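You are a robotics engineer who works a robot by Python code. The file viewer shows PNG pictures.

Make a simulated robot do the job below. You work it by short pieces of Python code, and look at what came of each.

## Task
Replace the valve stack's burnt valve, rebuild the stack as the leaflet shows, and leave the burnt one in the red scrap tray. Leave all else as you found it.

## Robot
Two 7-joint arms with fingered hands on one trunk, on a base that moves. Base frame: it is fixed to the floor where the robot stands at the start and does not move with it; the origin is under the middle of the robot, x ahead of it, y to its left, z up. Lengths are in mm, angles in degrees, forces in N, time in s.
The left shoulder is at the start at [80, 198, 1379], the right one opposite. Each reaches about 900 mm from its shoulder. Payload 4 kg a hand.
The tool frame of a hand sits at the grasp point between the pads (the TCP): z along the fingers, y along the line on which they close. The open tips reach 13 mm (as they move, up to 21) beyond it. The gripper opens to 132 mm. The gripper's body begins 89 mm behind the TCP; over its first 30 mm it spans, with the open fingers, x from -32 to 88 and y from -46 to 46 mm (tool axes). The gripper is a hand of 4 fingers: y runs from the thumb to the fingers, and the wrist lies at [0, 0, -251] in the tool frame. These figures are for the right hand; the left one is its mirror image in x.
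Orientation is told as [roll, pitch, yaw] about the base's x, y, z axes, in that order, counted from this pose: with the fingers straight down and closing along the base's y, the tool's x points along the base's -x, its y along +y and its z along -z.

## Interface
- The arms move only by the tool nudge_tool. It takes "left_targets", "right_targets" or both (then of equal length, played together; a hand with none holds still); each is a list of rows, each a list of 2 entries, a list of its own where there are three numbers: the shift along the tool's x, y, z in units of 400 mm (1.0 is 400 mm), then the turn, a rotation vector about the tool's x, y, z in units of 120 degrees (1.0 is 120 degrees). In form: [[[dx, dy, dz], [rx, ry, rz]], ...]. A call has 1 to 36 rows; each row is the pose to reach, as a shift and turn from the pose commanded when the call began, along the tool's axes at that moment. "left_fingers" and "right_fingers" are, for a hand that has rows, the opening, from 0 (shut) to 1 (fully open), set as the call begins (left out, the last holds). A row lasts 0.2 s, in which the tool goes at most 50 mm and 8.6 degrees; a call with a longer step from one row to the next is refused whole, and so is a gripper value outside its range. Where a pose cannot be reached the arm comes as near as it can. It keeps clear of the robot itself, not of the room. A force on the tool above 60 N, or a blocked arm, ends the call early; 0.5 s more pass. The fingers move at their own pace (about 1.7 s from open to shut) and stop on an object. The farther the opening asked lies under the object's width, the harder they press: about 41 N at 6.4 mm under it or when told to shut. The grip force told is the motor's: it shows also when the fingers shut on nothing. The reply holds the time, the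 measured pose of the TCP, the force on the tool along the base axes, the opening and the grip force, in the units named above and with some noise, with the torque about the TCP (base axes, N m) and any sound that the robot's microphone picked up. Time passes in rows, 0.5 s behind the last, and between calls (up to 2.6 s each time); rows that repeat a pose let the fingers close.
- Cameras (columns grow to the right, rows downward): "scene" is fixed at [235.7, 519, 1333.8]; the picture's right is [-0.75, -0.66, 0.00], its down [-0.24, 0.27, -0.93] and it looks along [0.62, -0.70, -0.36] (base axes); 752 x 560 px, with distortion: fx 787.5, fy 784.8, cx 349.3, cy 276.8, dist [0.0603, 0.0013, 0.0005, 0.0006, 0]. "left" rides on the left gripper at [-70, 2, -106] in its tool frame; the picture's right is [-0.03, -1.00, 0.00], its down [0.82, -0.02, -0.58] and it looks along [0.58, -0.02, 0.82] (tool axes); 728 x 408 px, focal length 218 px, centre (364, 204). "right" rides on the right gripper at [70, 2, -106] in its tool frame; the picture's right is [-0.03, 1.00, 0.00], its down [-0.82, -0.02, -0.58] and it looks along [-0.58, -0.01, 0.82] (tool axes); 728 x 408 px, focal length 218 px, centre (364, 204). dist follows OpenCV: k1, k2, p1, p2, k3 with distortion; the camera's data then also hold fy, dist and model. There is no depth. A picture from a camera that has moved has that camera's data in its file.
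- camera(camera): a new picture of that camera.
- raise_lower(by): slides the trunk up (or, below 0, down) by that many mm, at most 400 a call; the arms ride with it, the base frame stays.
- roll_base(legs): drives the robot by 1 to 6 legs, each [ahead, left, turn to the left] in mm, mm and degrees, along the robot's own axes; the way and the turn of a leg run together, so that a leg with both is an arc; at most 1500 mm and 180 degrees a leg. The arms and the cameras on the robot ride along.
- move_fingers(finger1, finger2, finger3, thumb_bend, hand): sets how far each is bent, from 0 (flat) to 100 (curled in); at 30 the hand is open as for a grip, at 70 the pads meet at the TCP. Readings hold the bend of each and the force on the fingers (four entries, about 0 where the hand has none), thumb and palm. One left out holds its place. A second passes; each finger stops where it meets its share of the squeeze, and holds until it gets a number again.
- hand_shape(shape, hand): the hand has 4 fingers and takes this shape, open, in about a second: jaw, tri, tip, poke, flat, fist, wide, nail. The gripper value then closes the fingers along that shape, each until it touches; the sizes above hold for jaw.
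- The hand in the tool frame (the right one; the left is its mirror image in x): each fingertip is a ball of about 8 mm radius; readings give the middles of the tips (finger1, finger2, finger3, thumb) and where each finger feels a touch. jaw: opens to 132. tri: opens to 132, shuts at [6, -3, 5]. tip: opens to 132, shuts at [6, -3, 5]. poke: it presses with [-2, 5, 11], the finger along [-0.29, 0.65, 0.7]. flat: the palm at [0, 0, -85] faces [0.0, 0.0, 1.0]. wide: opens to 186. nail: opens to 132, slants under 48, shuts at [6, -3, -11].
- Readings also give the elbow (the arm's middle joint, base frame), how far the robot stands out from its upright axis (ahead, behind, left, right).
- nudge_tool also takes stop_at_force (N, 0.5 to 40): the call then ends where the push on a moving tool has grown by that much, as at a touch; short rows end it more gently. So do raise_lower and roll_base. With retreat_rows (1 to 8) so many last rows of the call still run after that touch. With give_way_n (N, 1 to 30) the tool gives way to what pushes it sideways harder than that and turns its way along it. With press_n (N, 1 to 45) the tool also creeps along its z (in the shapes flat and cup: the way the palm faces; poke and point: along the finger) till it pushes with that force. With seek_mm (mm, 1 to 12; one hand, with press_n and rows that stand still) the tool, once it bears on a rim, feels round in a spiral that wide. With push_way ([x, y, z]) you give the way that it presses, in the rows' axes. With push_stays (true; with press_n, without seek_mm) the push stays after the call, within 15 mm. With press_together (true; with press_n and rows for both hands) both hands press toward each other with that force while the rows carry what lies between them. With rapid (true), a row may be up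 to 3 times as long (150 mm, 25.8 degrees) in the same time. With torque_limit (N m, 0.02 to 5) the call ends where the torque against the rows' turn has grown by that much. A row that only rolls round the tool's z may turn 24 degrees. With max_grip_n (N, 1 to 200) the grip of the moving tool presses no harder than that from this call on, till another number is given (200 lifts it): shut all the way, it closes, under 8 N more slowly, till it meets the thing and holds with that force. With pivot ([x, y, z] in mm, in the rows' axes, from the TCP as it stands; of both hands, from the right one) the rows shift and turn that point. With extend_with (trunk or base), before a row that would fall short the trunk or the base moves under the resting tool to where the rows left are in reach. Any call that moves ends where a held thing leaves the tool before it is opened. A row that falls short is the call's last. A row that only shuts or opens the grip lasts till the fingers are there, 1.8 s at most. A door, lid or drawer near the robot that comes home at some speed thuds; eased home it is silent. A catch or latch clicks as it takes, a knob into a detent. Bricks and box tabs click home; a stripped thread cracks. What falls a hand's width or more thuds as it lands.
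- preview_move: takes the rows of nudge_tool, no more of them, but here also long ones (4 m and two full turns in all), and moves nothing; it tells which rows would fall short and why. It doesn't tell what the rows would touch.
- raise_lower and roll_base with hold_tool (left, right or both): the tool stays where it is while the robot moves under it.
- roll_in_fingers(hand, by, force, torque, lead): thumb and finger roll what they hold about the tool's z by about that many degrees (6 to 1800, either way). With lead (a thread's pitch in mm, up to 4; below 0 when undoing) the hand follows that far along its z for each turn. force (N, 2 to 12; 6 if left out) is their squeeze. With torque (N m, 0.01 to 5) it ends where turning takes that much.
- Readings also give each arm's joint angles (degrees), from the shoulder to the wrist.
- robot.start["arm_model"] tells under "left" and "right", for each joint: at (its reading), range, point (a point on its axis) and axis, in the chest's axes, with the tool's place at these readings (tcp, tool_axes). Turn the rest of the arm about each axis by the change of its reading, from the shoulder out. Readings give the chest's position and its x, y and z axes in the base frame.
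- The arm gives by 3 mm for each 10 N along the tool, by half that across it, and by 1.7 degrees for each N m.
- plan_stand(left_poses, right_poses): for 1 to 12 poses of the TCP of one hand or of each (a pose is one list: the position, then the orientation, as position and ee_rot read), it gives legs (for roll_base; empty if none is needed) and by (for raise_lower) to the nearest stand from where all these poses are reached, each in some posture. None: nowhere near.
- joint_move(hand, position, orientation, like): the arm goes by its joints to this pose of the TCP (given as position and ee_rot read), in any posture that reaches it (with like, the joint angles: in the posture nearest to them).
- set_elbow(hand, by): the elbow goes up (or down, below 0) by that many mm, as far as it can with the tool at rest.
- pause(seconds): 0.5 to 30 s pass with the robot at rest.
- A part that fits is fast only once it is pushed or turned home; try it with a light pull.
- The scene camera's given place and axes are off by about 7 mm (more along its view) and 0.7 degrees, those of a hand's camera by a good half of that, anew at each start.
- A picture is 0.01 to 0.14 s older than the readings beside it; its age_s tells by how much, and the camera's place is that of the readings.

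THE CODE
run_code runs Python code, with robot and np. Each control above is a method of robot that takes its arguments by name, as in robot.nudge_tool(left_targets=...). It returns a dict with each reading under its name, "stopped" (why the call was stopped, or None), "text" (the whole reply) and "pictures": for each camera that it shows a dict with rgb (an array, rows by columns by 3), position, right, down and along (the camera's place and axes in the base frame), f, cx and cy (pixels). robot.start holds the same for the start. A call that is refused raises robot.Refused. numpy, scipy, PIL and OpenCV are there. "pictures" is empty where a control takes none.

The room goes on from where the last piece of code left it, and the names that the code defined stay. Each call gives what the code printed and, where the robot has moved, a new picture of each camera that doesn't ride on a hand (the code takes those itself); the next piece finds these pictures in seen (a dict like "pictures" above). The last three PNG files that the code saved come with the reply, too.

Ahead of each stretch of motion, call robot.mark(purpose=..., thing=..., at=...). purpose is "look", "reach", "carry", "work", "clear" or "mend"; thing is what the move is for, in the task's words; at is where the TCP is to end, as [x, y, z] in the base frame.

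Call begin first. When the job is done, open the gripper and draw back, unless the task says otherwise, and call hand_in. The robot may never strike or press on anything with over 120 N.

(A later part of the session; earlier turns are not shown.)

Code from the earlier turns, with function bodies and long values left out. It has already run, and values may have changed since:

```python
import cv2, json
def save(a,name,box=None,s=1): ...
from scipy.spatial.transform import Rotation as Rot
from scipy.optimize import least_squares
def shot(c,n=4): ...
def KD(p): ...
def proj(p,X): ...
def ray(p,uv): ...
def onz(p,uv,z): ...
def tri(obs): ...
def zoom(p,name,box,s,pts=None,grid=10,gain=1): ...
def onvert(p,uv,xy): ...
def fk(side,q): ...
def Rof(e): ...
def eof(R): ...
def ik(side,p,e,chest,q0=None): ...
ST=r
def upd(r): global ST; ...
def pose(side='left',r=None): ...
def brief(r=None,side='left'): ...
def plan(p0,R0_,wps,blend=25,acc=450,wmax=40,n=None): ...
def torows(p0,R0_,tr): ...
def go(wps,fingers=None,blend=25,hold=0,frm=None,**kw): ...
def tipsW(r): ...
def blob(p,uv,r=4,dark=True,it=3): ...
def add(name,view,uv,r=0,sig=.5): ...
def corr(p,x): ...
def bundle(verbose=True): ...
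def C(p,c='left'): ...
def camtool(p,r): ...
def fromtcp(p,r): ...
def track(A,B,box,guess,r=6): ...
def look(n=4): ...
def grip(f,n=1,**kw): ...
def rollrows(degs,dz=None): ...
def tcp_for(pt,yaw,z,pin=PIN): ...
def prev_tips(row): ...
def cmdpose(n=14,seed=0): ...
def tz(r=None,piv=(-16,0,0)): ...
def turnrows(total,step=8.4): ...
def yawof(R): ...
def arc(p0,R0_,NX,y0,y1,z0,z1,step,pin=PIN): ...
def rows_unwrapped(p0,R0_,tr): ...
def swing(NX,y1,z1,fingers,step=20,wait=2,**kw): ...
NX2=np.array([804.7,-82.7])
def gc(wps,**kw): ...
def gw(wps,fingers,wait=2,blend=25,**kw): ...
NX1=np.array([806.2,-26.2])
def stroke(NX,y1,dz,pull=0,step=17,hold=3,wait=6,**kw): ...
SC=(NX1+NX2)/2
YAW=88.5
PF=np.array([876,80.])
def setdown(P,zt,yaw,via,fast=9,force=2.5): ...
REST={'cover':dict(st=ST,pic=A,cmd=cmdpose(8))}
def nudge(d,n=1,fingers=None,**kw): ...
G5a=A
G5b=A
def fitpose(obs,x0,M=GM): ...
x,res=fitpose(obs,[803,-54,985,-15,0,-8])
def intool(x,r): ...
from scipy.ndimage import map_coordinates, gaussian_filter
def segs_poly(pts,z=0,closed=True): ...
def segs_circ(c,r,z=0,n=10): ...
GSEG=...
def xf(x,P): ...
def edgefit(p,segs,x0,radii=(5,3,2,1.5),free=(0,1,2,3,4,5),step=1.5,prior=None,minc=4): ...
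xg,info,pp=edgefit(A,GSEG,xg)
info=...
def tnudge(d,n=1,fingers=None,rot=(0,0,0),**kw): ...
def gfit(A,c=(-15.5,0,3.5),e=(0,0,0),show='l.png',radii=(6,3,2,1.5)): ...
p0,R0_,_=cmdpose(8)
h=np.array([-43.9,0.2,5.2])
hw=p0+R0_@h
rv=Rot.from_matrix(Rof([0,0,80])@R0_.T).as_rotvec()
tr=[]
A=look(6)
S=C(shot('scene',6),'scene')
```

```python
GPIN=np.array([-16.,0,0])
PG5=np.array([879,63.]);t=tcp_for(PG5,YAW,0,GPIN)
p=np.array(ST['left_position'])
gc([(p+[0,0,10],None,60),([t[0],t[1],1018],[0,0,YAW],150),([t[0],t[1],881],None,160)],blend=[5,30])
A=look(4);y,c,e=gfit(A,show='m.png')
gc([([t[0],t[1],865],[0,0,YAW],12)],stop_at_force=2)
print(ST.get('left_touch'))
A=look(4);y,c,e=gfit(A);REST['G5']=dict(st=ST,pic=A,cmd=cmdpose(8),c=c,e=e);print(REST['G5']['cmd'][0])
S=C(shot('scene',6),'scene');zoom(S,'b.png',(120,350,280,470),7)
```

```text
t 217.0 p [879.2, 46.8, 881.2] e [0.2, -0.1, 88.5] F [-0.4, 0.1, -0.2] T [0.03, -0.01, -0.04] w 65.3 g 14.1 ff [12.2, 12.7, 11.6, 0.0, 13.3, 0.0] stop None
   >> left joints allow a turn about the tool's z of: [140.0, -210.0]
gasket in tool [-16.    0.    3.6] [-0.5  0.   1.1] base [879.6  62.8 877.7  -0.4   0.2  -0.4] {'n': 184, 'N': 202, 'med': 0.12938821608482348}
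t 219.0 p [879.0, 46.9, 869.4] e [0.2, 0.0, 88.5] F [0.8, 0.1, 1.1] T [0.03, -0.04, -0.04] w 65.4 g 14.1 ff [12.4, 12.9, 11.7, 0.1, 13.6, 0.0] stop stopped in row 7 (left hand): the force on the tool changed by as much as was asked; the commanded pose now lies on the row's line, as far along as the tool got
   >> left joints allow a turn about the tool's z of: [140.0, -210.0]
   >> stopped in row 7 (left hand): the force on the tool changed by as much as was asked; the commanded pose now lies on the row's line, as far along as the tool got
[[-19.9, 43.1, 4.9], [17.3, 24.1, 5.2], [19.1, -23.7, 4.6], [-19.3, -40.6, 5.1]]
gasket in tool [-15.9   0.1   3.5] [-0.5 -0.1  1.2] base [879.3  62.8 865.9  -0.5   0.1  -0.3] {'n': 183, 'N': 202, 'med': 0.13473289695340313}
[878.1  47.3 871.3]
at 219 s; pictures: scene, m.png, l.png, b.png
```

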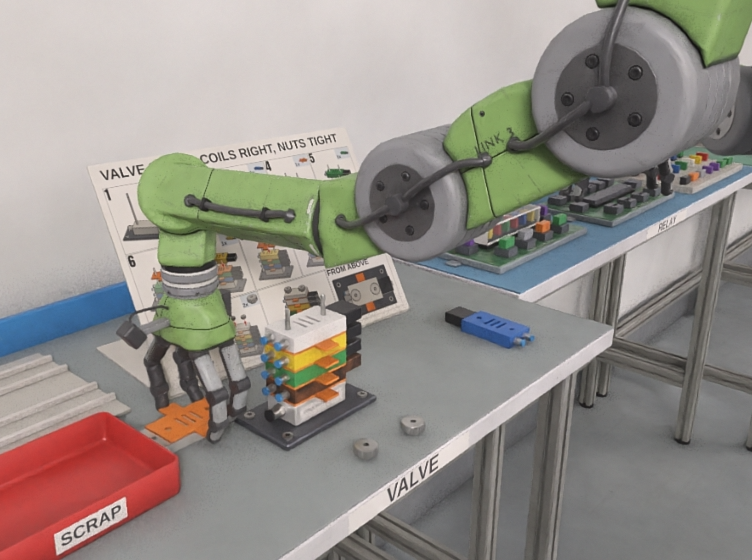

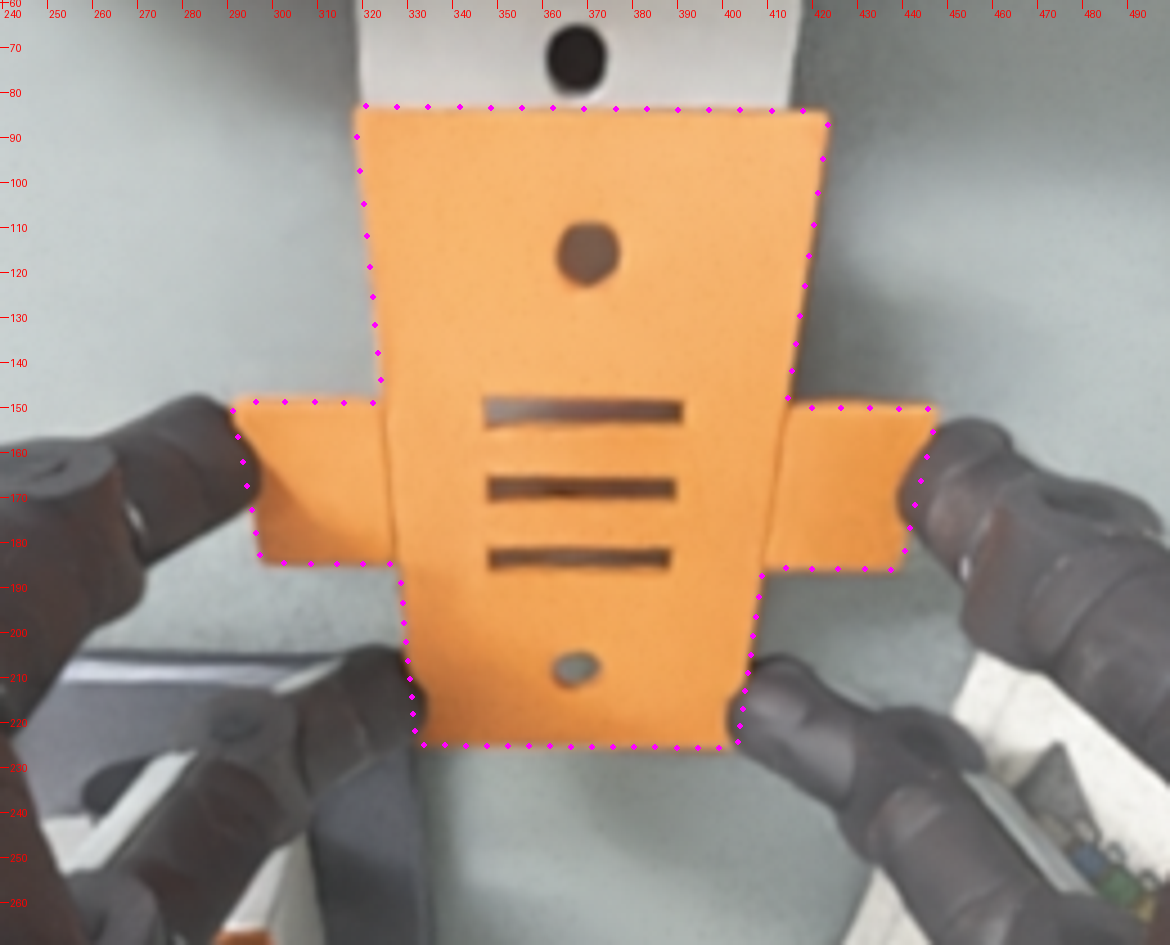

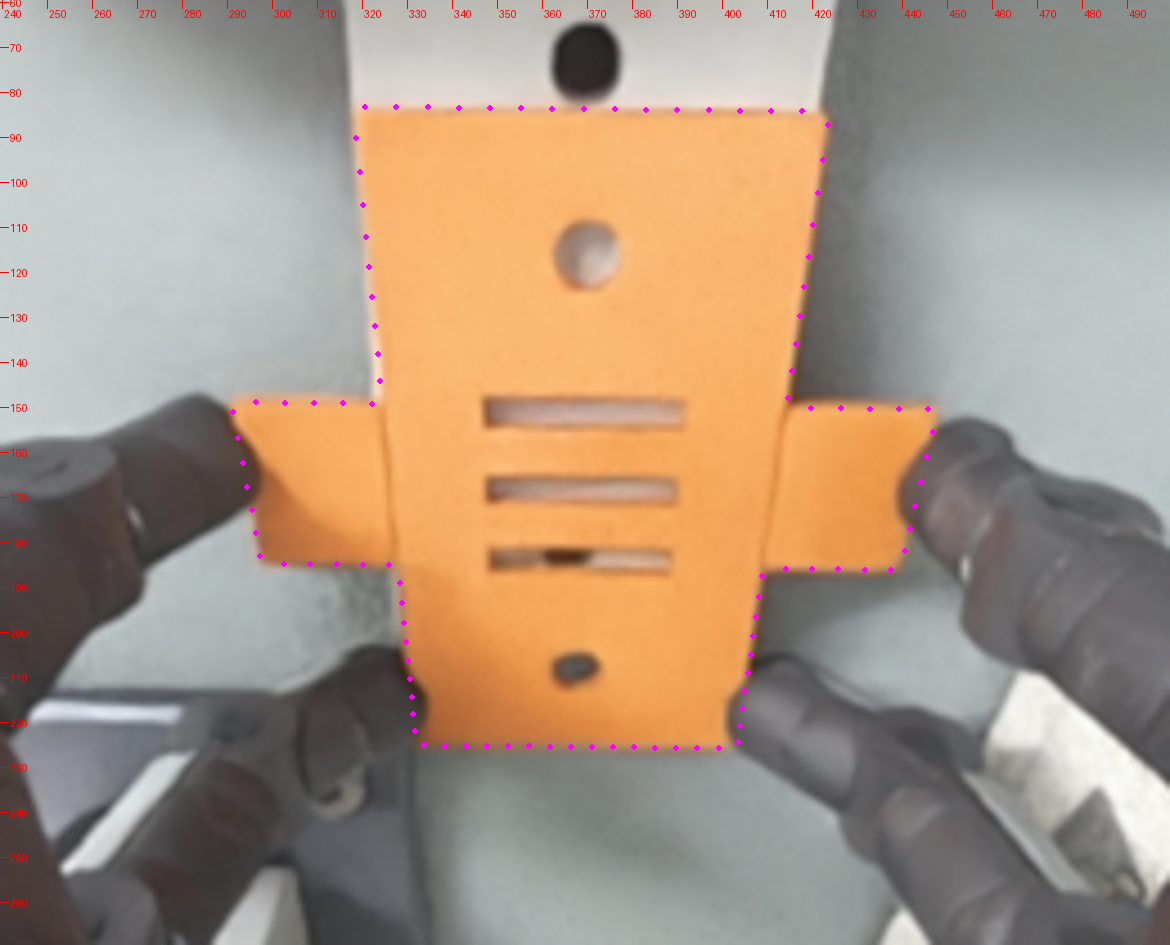

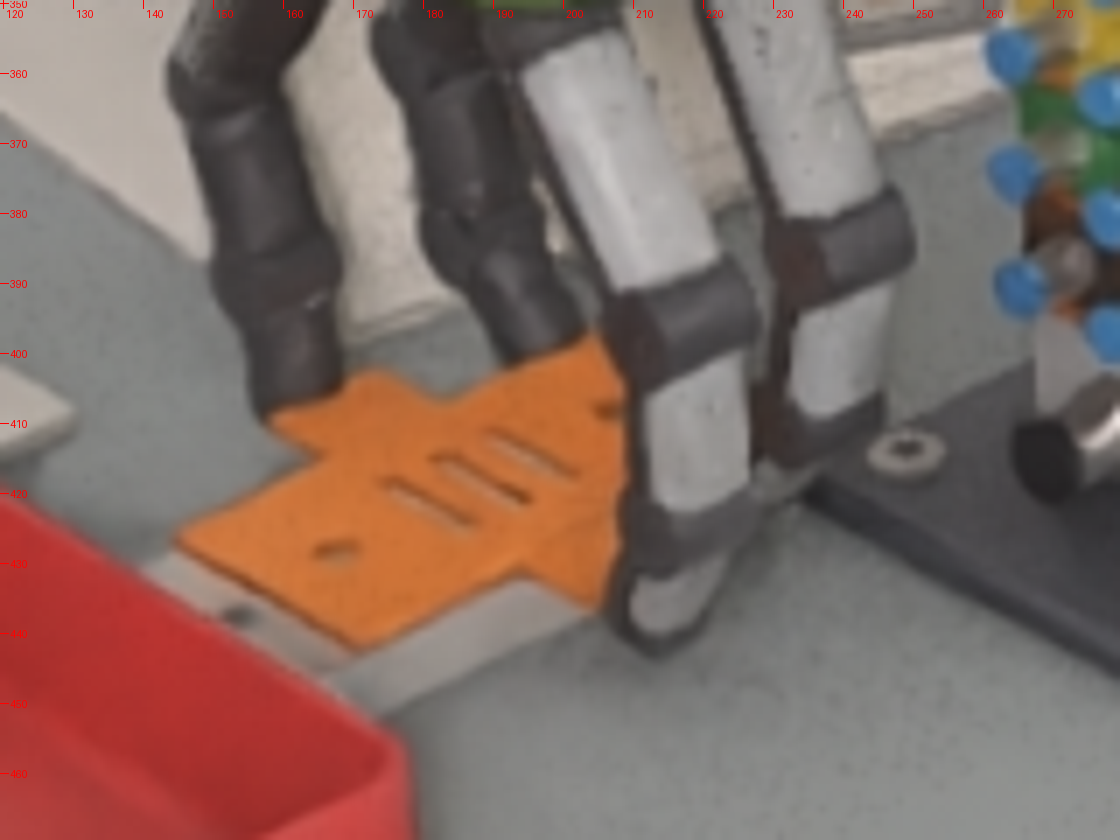

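```python
VPIN=np.array([-41.,0,0]);VP=tcp_for(SC,YAW,0,VPIN)[:2];print(VP)
robot.mark(purpose='reach',thing='white valve',at=[VP[0],VP[1],966])
grip(94/132,1)
p=np.array(ST['left_position'])
gw([([p[0],p[1],1014],[0,0,YAW],200),([VP[0],VP[1],1014],None,200),([VP[0],VP[1],965.5],None,80)],94/132,wait=0,blend=[35,15])
print(ST['left_fingertips'])
A=look(6);zoom(A,'l.png',(260,10,480,250),5,proj(A,np.r_[tipsW(ST),[[*NX1,993],[*NX2,993]]]),grid=10);W0=A
S=C(shot('scene',6),'scene');zoom(S,'b.png',(120,270,400,470),4.5)
```

```text
[804.4 -95.4]
t 220.5 p [878.1, 47.3, 870.6] e [0.1, 0.0, 88.5] F [-0.5, -0.7, -0.2] T [-0.02, -0.04, -0.02] w 94.8 g 0.1 ff [0.1, 0.0, 0.0, 0.1, 0.1, 0.0] stop None
   >> left joints allow a turn about the tool's z of: [140.0, -210.0]
[[-17.9, 56.0, 5.7], [17.7, 54.4, 5.2], [17.7, -55.2, 4.6], [-19.3, -55.1, 5.5]]
t 223.4 p [805.6, -94.9, 966.2] e [0.2, -0.1, 88.5] F [-0.1, -0.7, -0.3] T [-0.02, 0.0, -0.01] w 94.6 g 0.0 ff [0.0, 0.0, 0.0, 0.0, 0.0, 0.0] stop None
   >> left joints allow a turn about the tool's z of: [150.0, -220.0]
[[-18.2, 55.5, 5.0], [17.7, 54.4, 5.2], [17.7, -55.2, 4.6], [-19.3, -55.1, 5.5]]
at 223 s; pictures: scene, l.png, b.png
```

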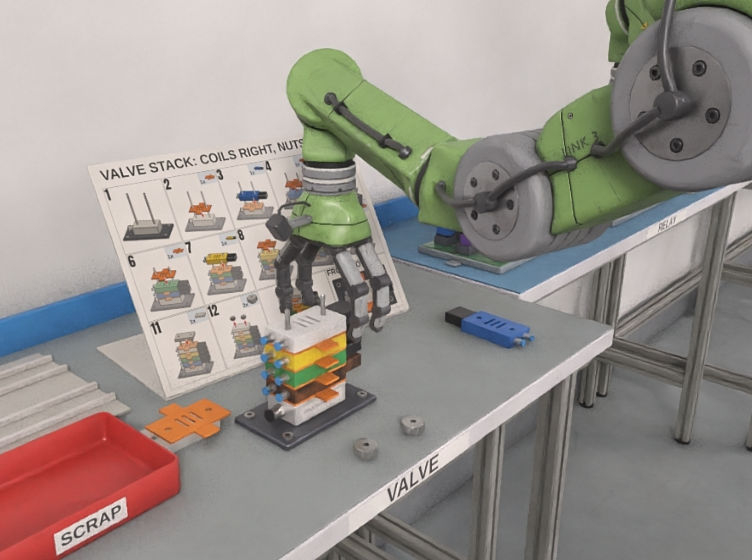

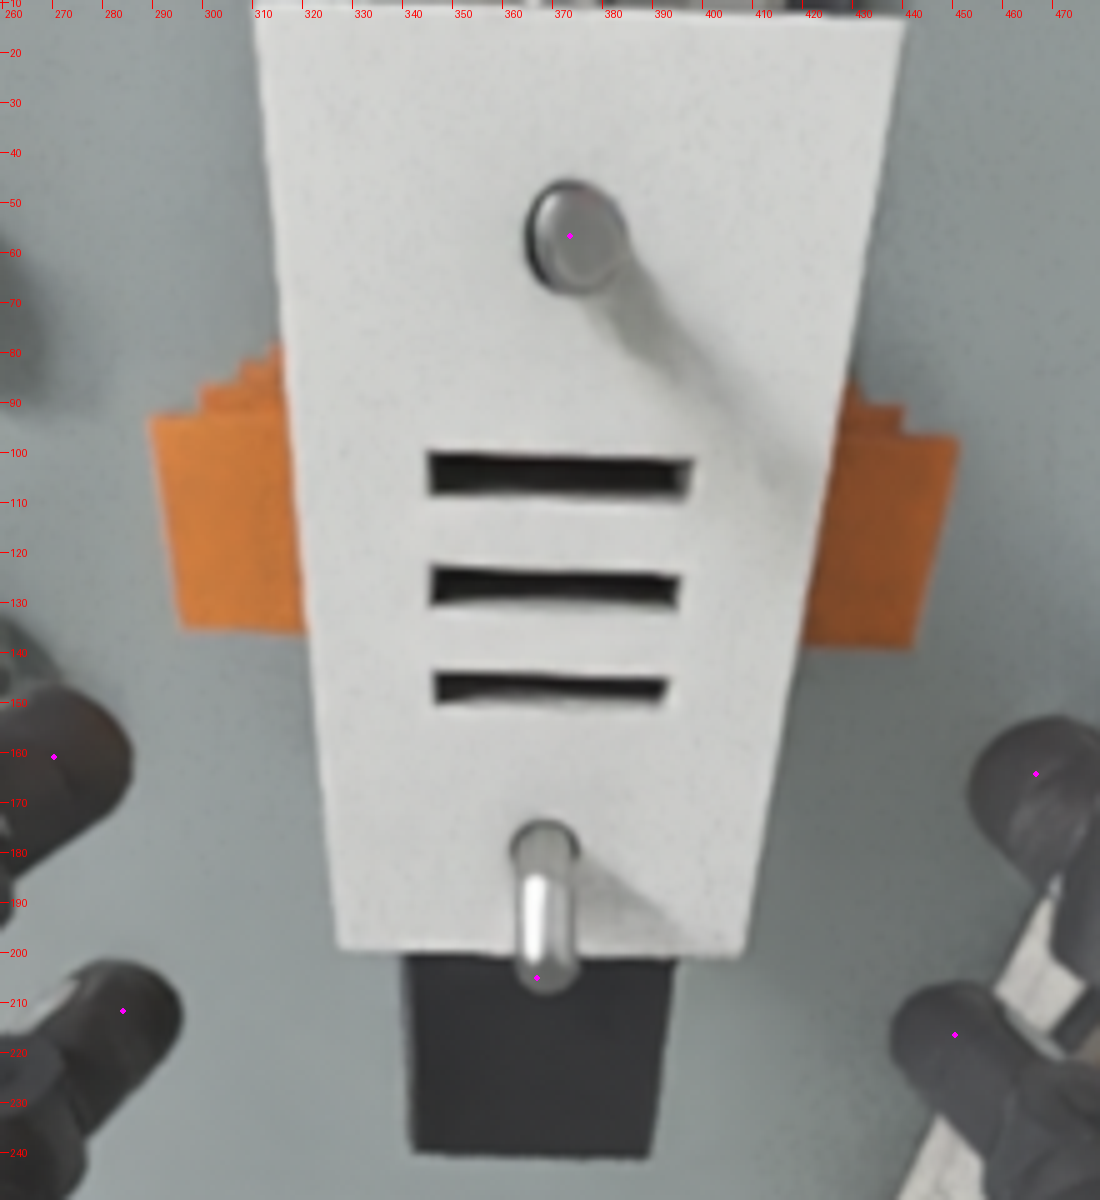

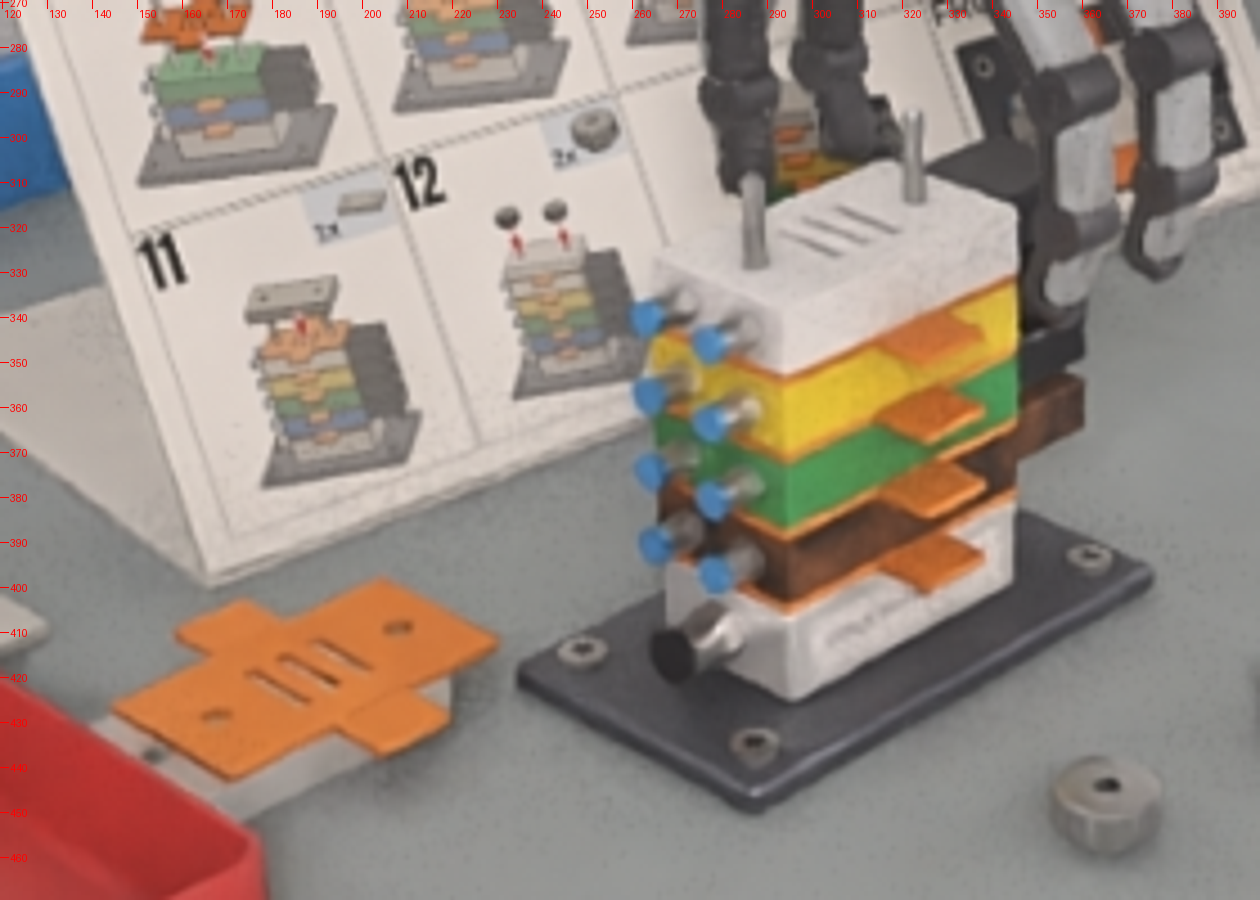

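```python
VSEG=segs_poly([(-24,42),(24,42),(24,-42),(-24,-42)])
def pfit(A,segs,c,e=(0,0,0),show='l.png',radii=(6,3,2,1.5),box=(260,0,480,250),name='part',**kw):
    t,R=pose('left',A['st']);Rg=R@Rof([0,0,90]).T@Rot.from_euler('xyz',e,degrees=True).as_matrix()
    y,info,pp=edgefit(A,segs,np.r_[t+R@np.array(c),Rot.from_matrix(Rg).as_euler('xyz',degrees=True)],radii,**kw)
    c,e=intool(y,A['st']);print(name,'in tool',np.round(c,2).tolist(),np.round(e,2).tolist(),'base',y,info)
    if show: zoom(A,show,box,5,pp,grid=10)
    return y,c,e
def local(A,y,uv,z=0):
    R=Rot.from_euler('xyz',y[3:],degrees=True).as_matrix();o=R.T@(A['position']-y[:3]);d=R.T@ray(A,uv);return o+d*(z-o[2])/d[2]
y,c,e=pfit(A,VSEG,(-41,0,-3))
for uv in [(345.2,99.7),(398.5,101.5),(345.4,108.5),(345.8,122.5),(345.8,130.7),(346.2,143.7),(346.5,150.5),(393.5,145),(373.7,57),(364.3,57),(368.5,179.5),(361.5,179.5),(375.5,179.5)]: print(uv,local(A,y,uv))
for uv in [(342,240),(389.5,241.3),(340.3,201),(395,202)]: print('coil',local(A,y,uv,-1))
for uv in [(375.5,57),(369,204.3)]: print('rod',local(A,y,uv,24))
```

```text
part in tool [-40.07, 0.38, -2.37] [0.19, 0.45, 0.11] base [806.3 -54.8 968.6   0.3   0.7  -1.4] {'n': 168, 'N': 168, 'med': 0.12771327764124785}
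(345.2, 99.7) [-11.8  12.    0. ]
(398.5, 101.5) [11.9 11.9  0. ]
(345.4, 108.5) [-11.8   8.4   0. ]
(345.8, 122.5) [-11.8   2.2   0. ]
(345.8, 130.7) [-11.9  -1.6   0. ]
(346.2, 143.7) [-11.8  -8.    0. ]
(346.5, 150.5) [-11.7 -11.6   0. ]
(393.5, 145) [11.8 -8.1  0. ]
(373.7, 57) [-0.  28.1  0. ]
(364.3, 57) [-3.8 28.   0. ]
(368.5, 179.5) [  0.1 -28.    0. ]
(361.5, 179.5) [ -3.8 -28.1   0. ]
(375.5, 179.5) [  3.9 -27.9   0. ]
coil [-16.2 -75.9  -1. ]
coil [ 16.3 -76.3  -1. ]
coil [-16.1 -43.5  -1. ]
coil [ 16.5 -43.5  -1. ]
rod [-0.4 28.7 24. ]
rod [ -0.2 -27.7  24. ]
at 223 s; pictures: l.png
```

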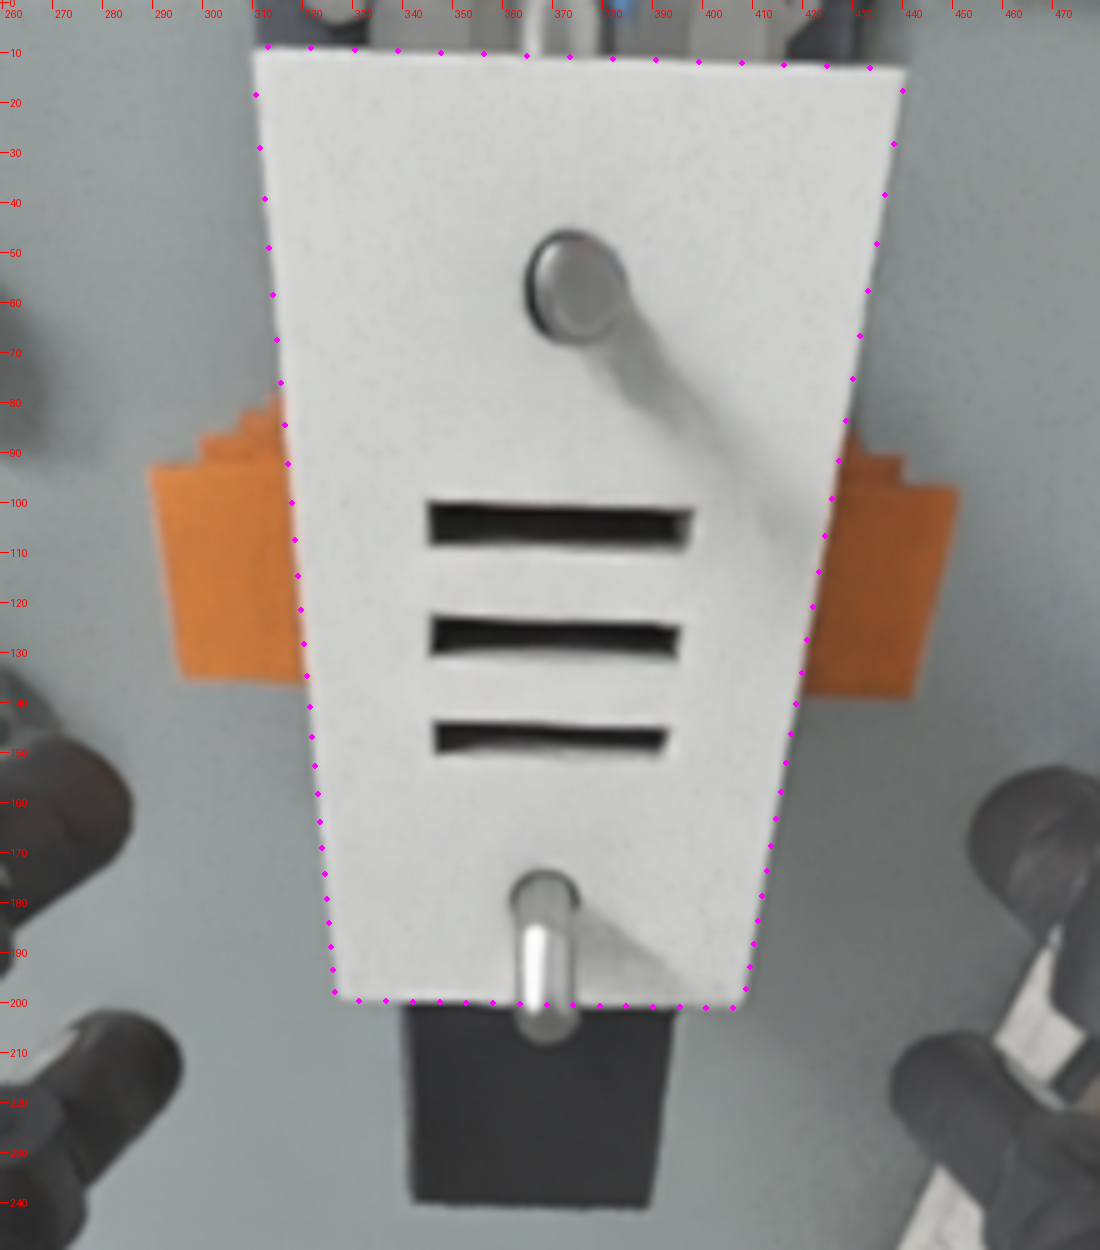

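```python
SLOT=sum([segs_poly([(-12,k+2),(12,k+2),(12,k-2),(-12,k-2)]) for k in (10,0,-10)],[])
grip(0,4,max_grip_n=18);print(ST.get('left_touch'))
A=look(4);y,c,e=pfit(A,VSEG+SLOT,(-40,0,-2.4),show='m.png');W1=A
robot.mark(purpose='carry',thing='white valve',at=[700,-246,868])
if min(ST['left_finger forces'][:3])>5:
    p0,R0_,_=cmdpose(8);print(p0,eof(R0_))
    go([([p0[0],p0[1],1017],None,25)],frm=(p0,R0_),stop_at_force=10,hold=2);print(ST.get('left_mean force'))
    A=look(6);y,c,e=pfit(A,VSEG+SLOT,c);W2=A
    S=C(shot('scene',6),'scene');zoom(S,'b.png',(240,250,380,380),7)
```

```text
t 226.6 p [805.6, -94.8, 966.1] e [0.1, -0.1, 88.5] F [0.2, -0.6, 0.1] T [0.04, -0.05, -0.04] w 39.2 g 18.6 ff [14.8, 16.0, 15.8, 0.0, 15.0, 0.0] stop None
   >> left joints allow a turn about the tool's z of: [150.0, -220.0]
[[-18.5, 28.7, 4.9], [17.9, 21.8, 4.5], [17.9, -21.3, 4.3], [-19.1, -29.7, 3.1]]
[[-17.7, 23.3, 5.0], [18.0, 17.6, 4.9], [18.2, -17.4, 4.7], [-18.6, -23.7, 4.0]]
part in tool [-40.04, -0.25, -2.95] [-0.23, 0.36, 0.05] base [806.9 -54.8 969.1  -0.1   0.5  -1.5] {'n': 246, 'N': 258, 'med': 0.19643063741842065}
[804.8 -95.4 964.7] [-0.   0.  88.5]
t 229.4 p [805.2, -96.2, 1017.6] e [0.1, 0.0, 88.5] F [-0.4, -0.9, -1.2] T [-0.01, -0.02, -0.02] w 39.2 g 17.6 ff [14.9, 16.2, 16.1, 0.0, 15.1, 0.0] stop None
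   >> left joints allow a turn about the tool's z of: [140.0, -230.0]
[-0.28, -0.21, -1.6]
part in tool [-40.16, -0.22, -2.48] [-1.06, -0.02, 0.03] base [ 806.5  -56.1 1020.1   -1.1    0.1   -1.5] {'n': 250, 'N': 258, 'med': 0.1640277951273023}
at 229 s; pictures: scene, m.png, l.png, b.png
```

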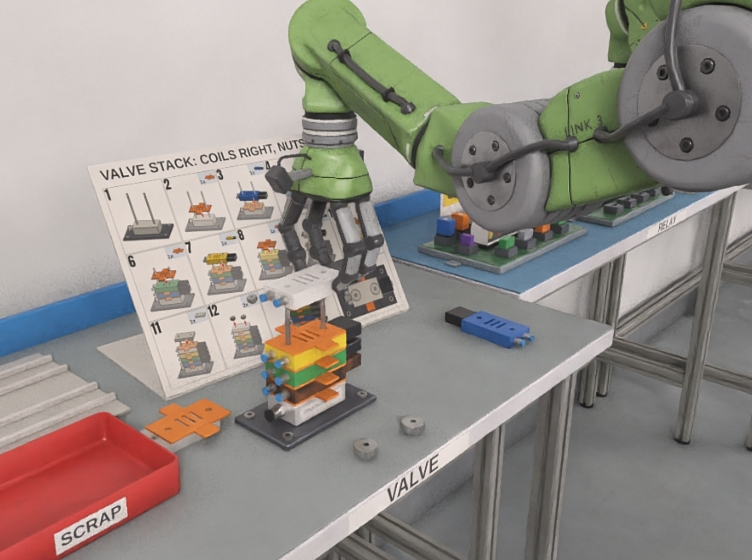

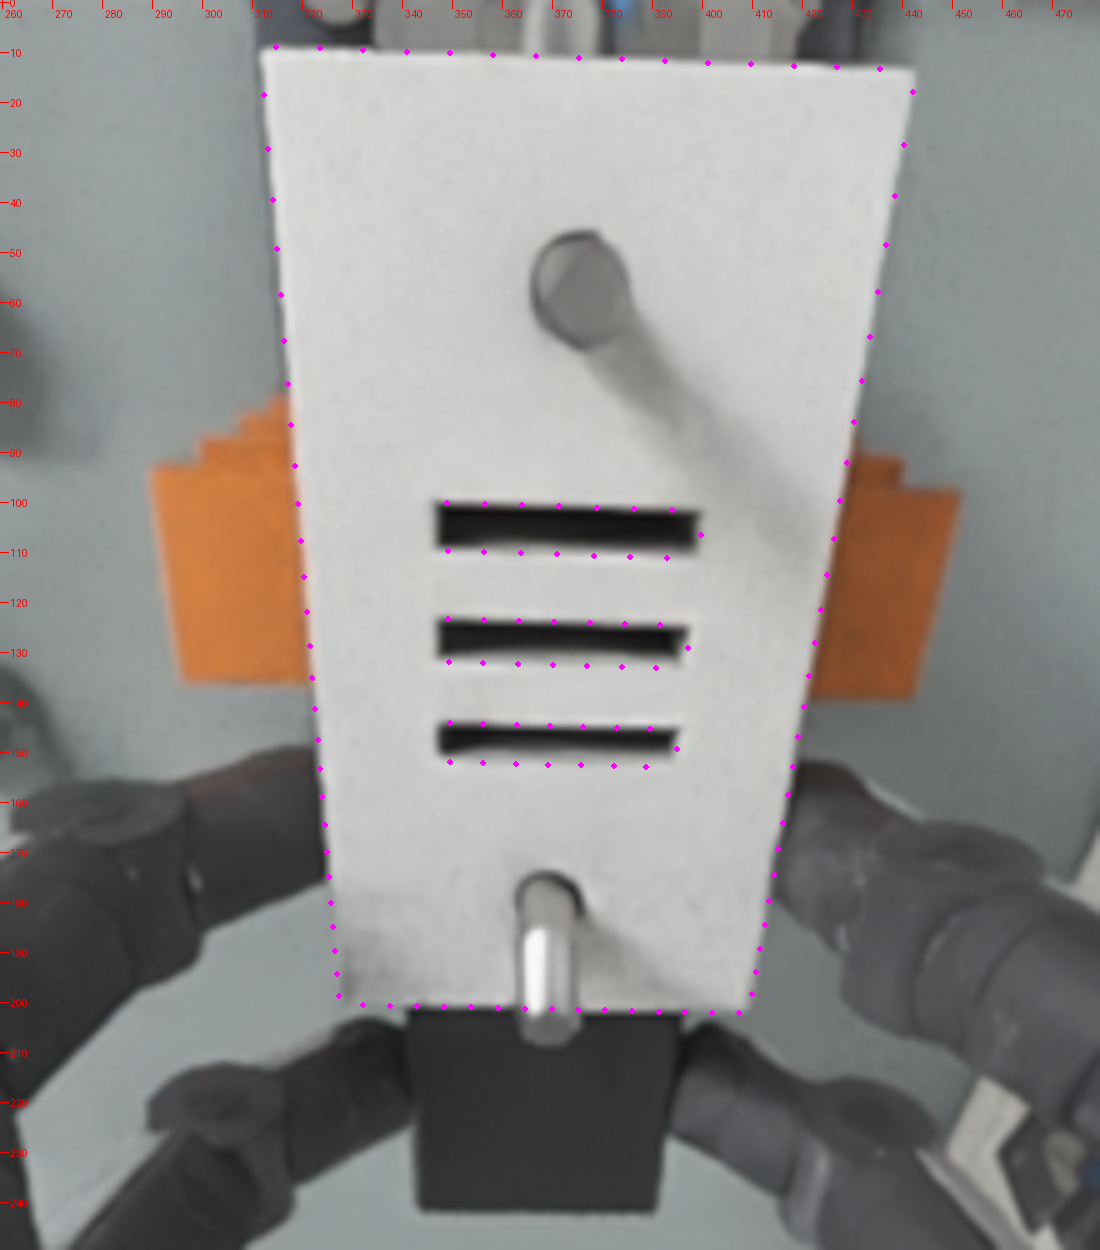

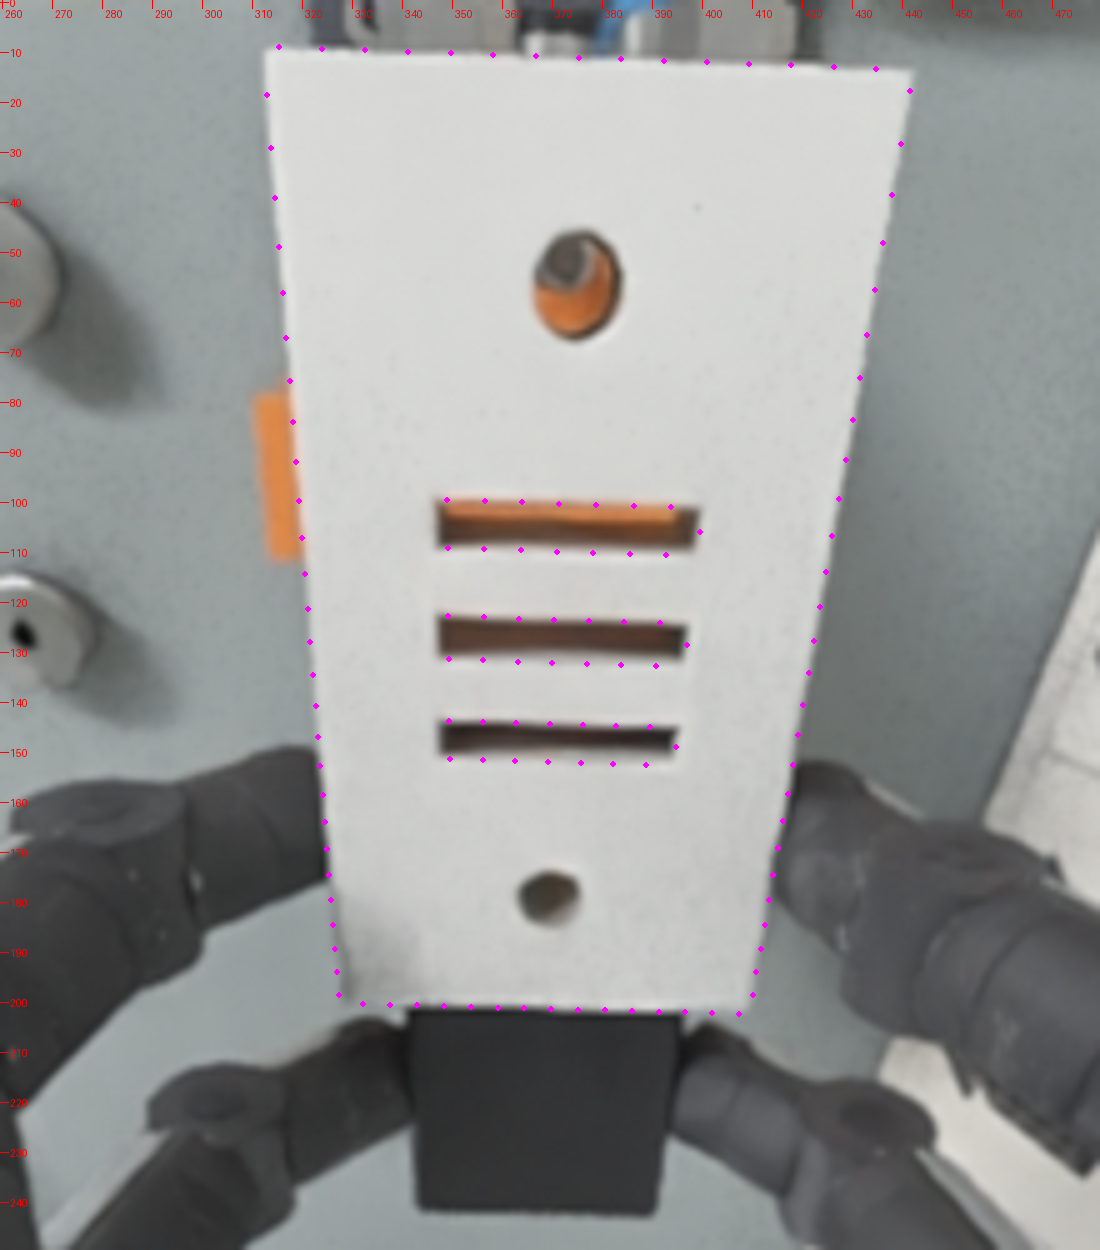

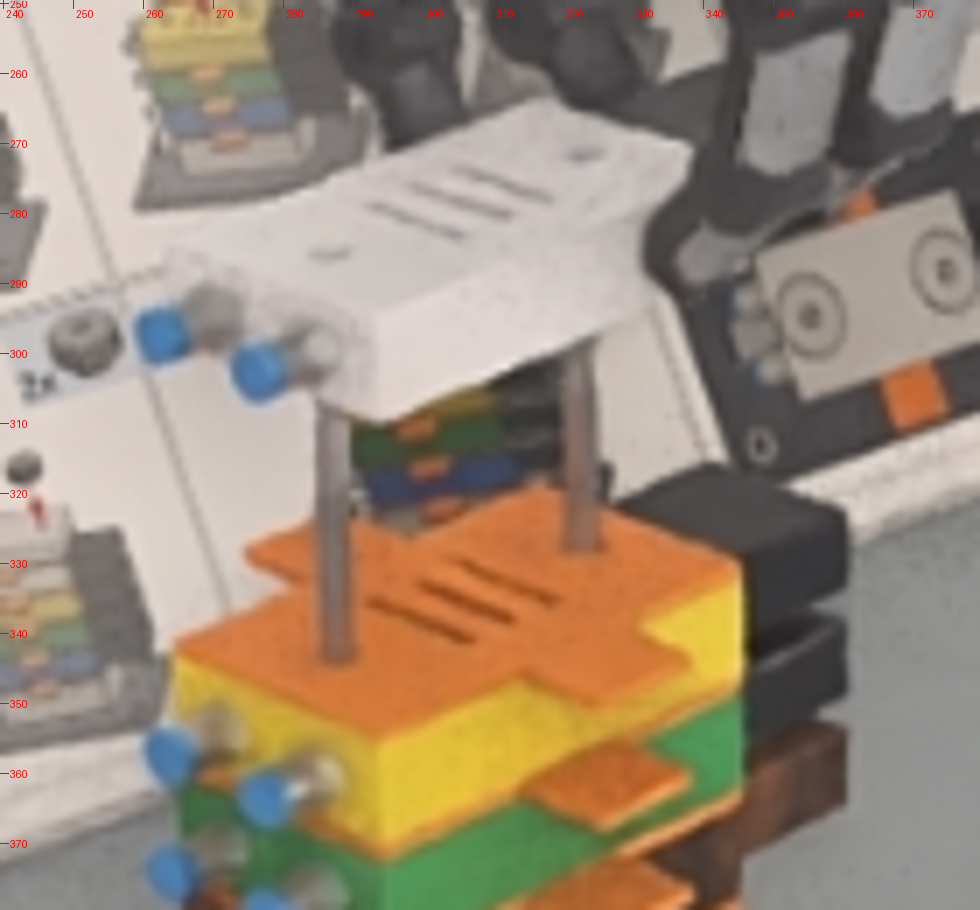

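```python
def park(name,P,segs,c):
    t=tcp_for(P,YAW,0,VPIN);p=np.array(ST['left_position'])
    mid=p[:2]+(t[:2]-p[:2])*.85
    gc([([p[0],p[1],p[2]+6],None,60),([mid[0],mid[1],1018],[0,0,YAW],180),([t[0],t[1],930],None,180),([t[0],t[1],877],None,140)],blend=[3,35,25])
    gc([([t[0],t[1],861],[0,0,YAW],14)],stop_at_force=3)
    A=look(4);y,c,e=pfit(A,segs,c);REST[name]=dict(st=ST,pic=A,cmd=cmdpose(8),c=c,e=e);print(REST[name]['cmd'][0])
park('white',np.array([700,-205.]),VSEG+SLOT,c)
```

```text
t 232.1 p [699.3, -245.4, 878.6] e [0.2, 0.0, 88.5] F [-0.3, -0.6, -0.7] T [-0.08, -0.02, 0.02] w 39.2 g 18.1 ff [14.8, 16.1, 16.1, 0.0, 14.8, 0.0] stop None
   >> left joints allow a turn about the tool's z of: [180.0, -170.0]
t 233.8 p [698.6, -246.5, 865.7] e [0.1, -0.1, 88.5] F [-0.7, 0.6, -2.2] T [-0.05, 0.01, 0.0] w 39.5 g 18.1 ff [15.9, 16.3, 15.5, 0.1, 16.7, 0.1] stop stopped in row 6 (left hand): the force on the tool changed by as much as was asked; the commanded pose now lies on the row's line, as far along as the tool got
   >> left joints allow a turn about the tool's z of: [180.0, -170.0]
   >> stopped in row 6 (left hand): the force on the tool changed by as much as was asked; the commanded pose now lies on the row's line, as far along as the tool got
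part in tool [-40.06, -0.03, -2.92] [-0.43, -0.07, 0.29] base [ 699.7 -206.5  868.7   -0.3    0.    -1.2] {'n': 254, 'N': 258, 'med': 0.14571321969082077}
[ 698.8 -246.1  867.7]
at 234 s; pictures: scene, l.png
```

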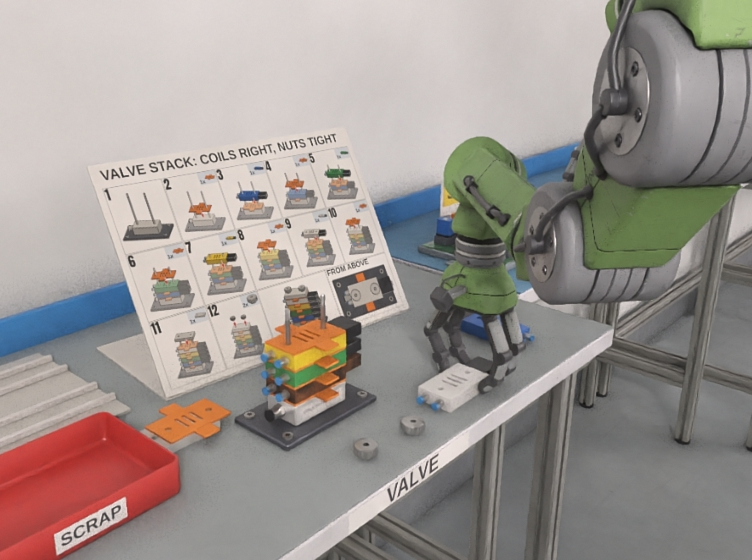

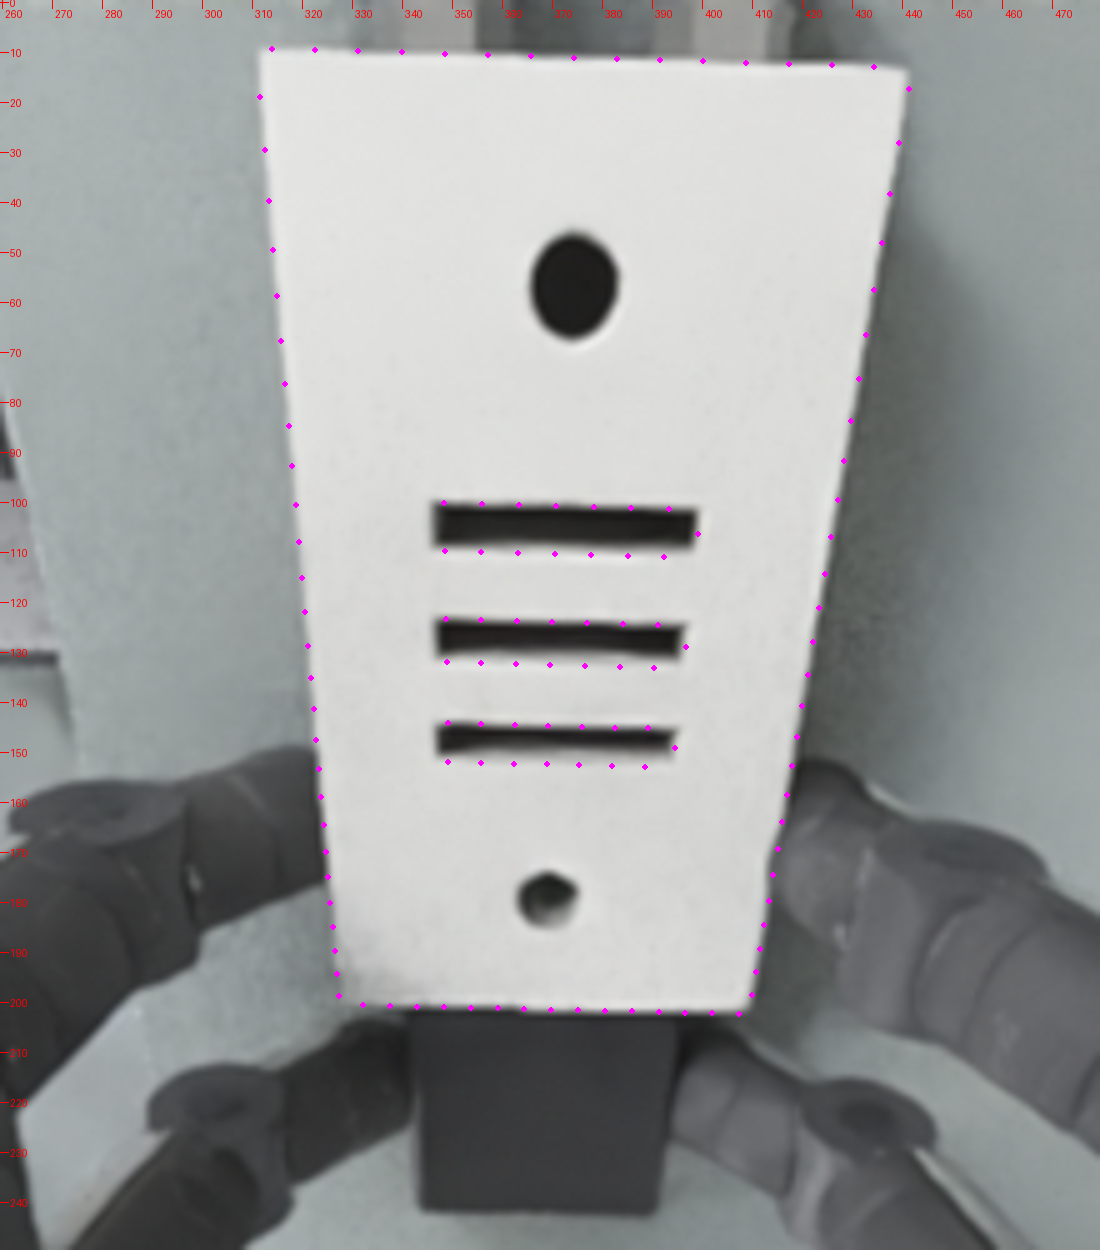

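```python
def to_stack_valve(z,name,wait=4):
    robot.mark(purpose='reach',thing=name,at=[VP[0],VP[1],z])
    p=np.array(ST['left_position'])
    gw([([p[0],p[1],p[2]+45],[0,0,YAW],150),([VP[0],VP[1]-70,z+45],None,200),([VP[0],VP[1],z+32],None,120),([VP[0],VP[1],z],None,70)],64/132,wait=wait,blend=[20,30,12])
    print(ST['left_fingertips'])
to_stack_valve(944.5,'yellow valve')
A=look(6);y,c,e=pfit(A,GSEG,(-41,0,-5.5),name='gasket',box=(240,0,500,250));Y0=A
```

```text
t 238.9 p [805.4, -96.0, 945.5] e [0.1, 0.0, 88.5] F [1.0, 0.3, -0.1] T [-0.02, -0.01, -0.01] w 63.7 g 0.0 ff [0.1, 0.0, 0.0, 0.1, 0.0, 0.0] stop None
   >> left joints allow a turn about the tool's z of: [150.0, -210.0]
[[-17.5, 39.8, 5.2], [17.6, 40.1, 5.4], [18.0, -39.5, 5.4], [-19.3, -40.2, 5.6]]
gasket in tool [-40.48, -0.14, -5.52] [0.0, -0.27, 0.19] base [806.6 -55.5 951.    0.   -0.2  -1.3] {'n': 199, 'N': 202, 'med': 0.14343335156681616}
at 239 s; pictures: scene, l.png
```

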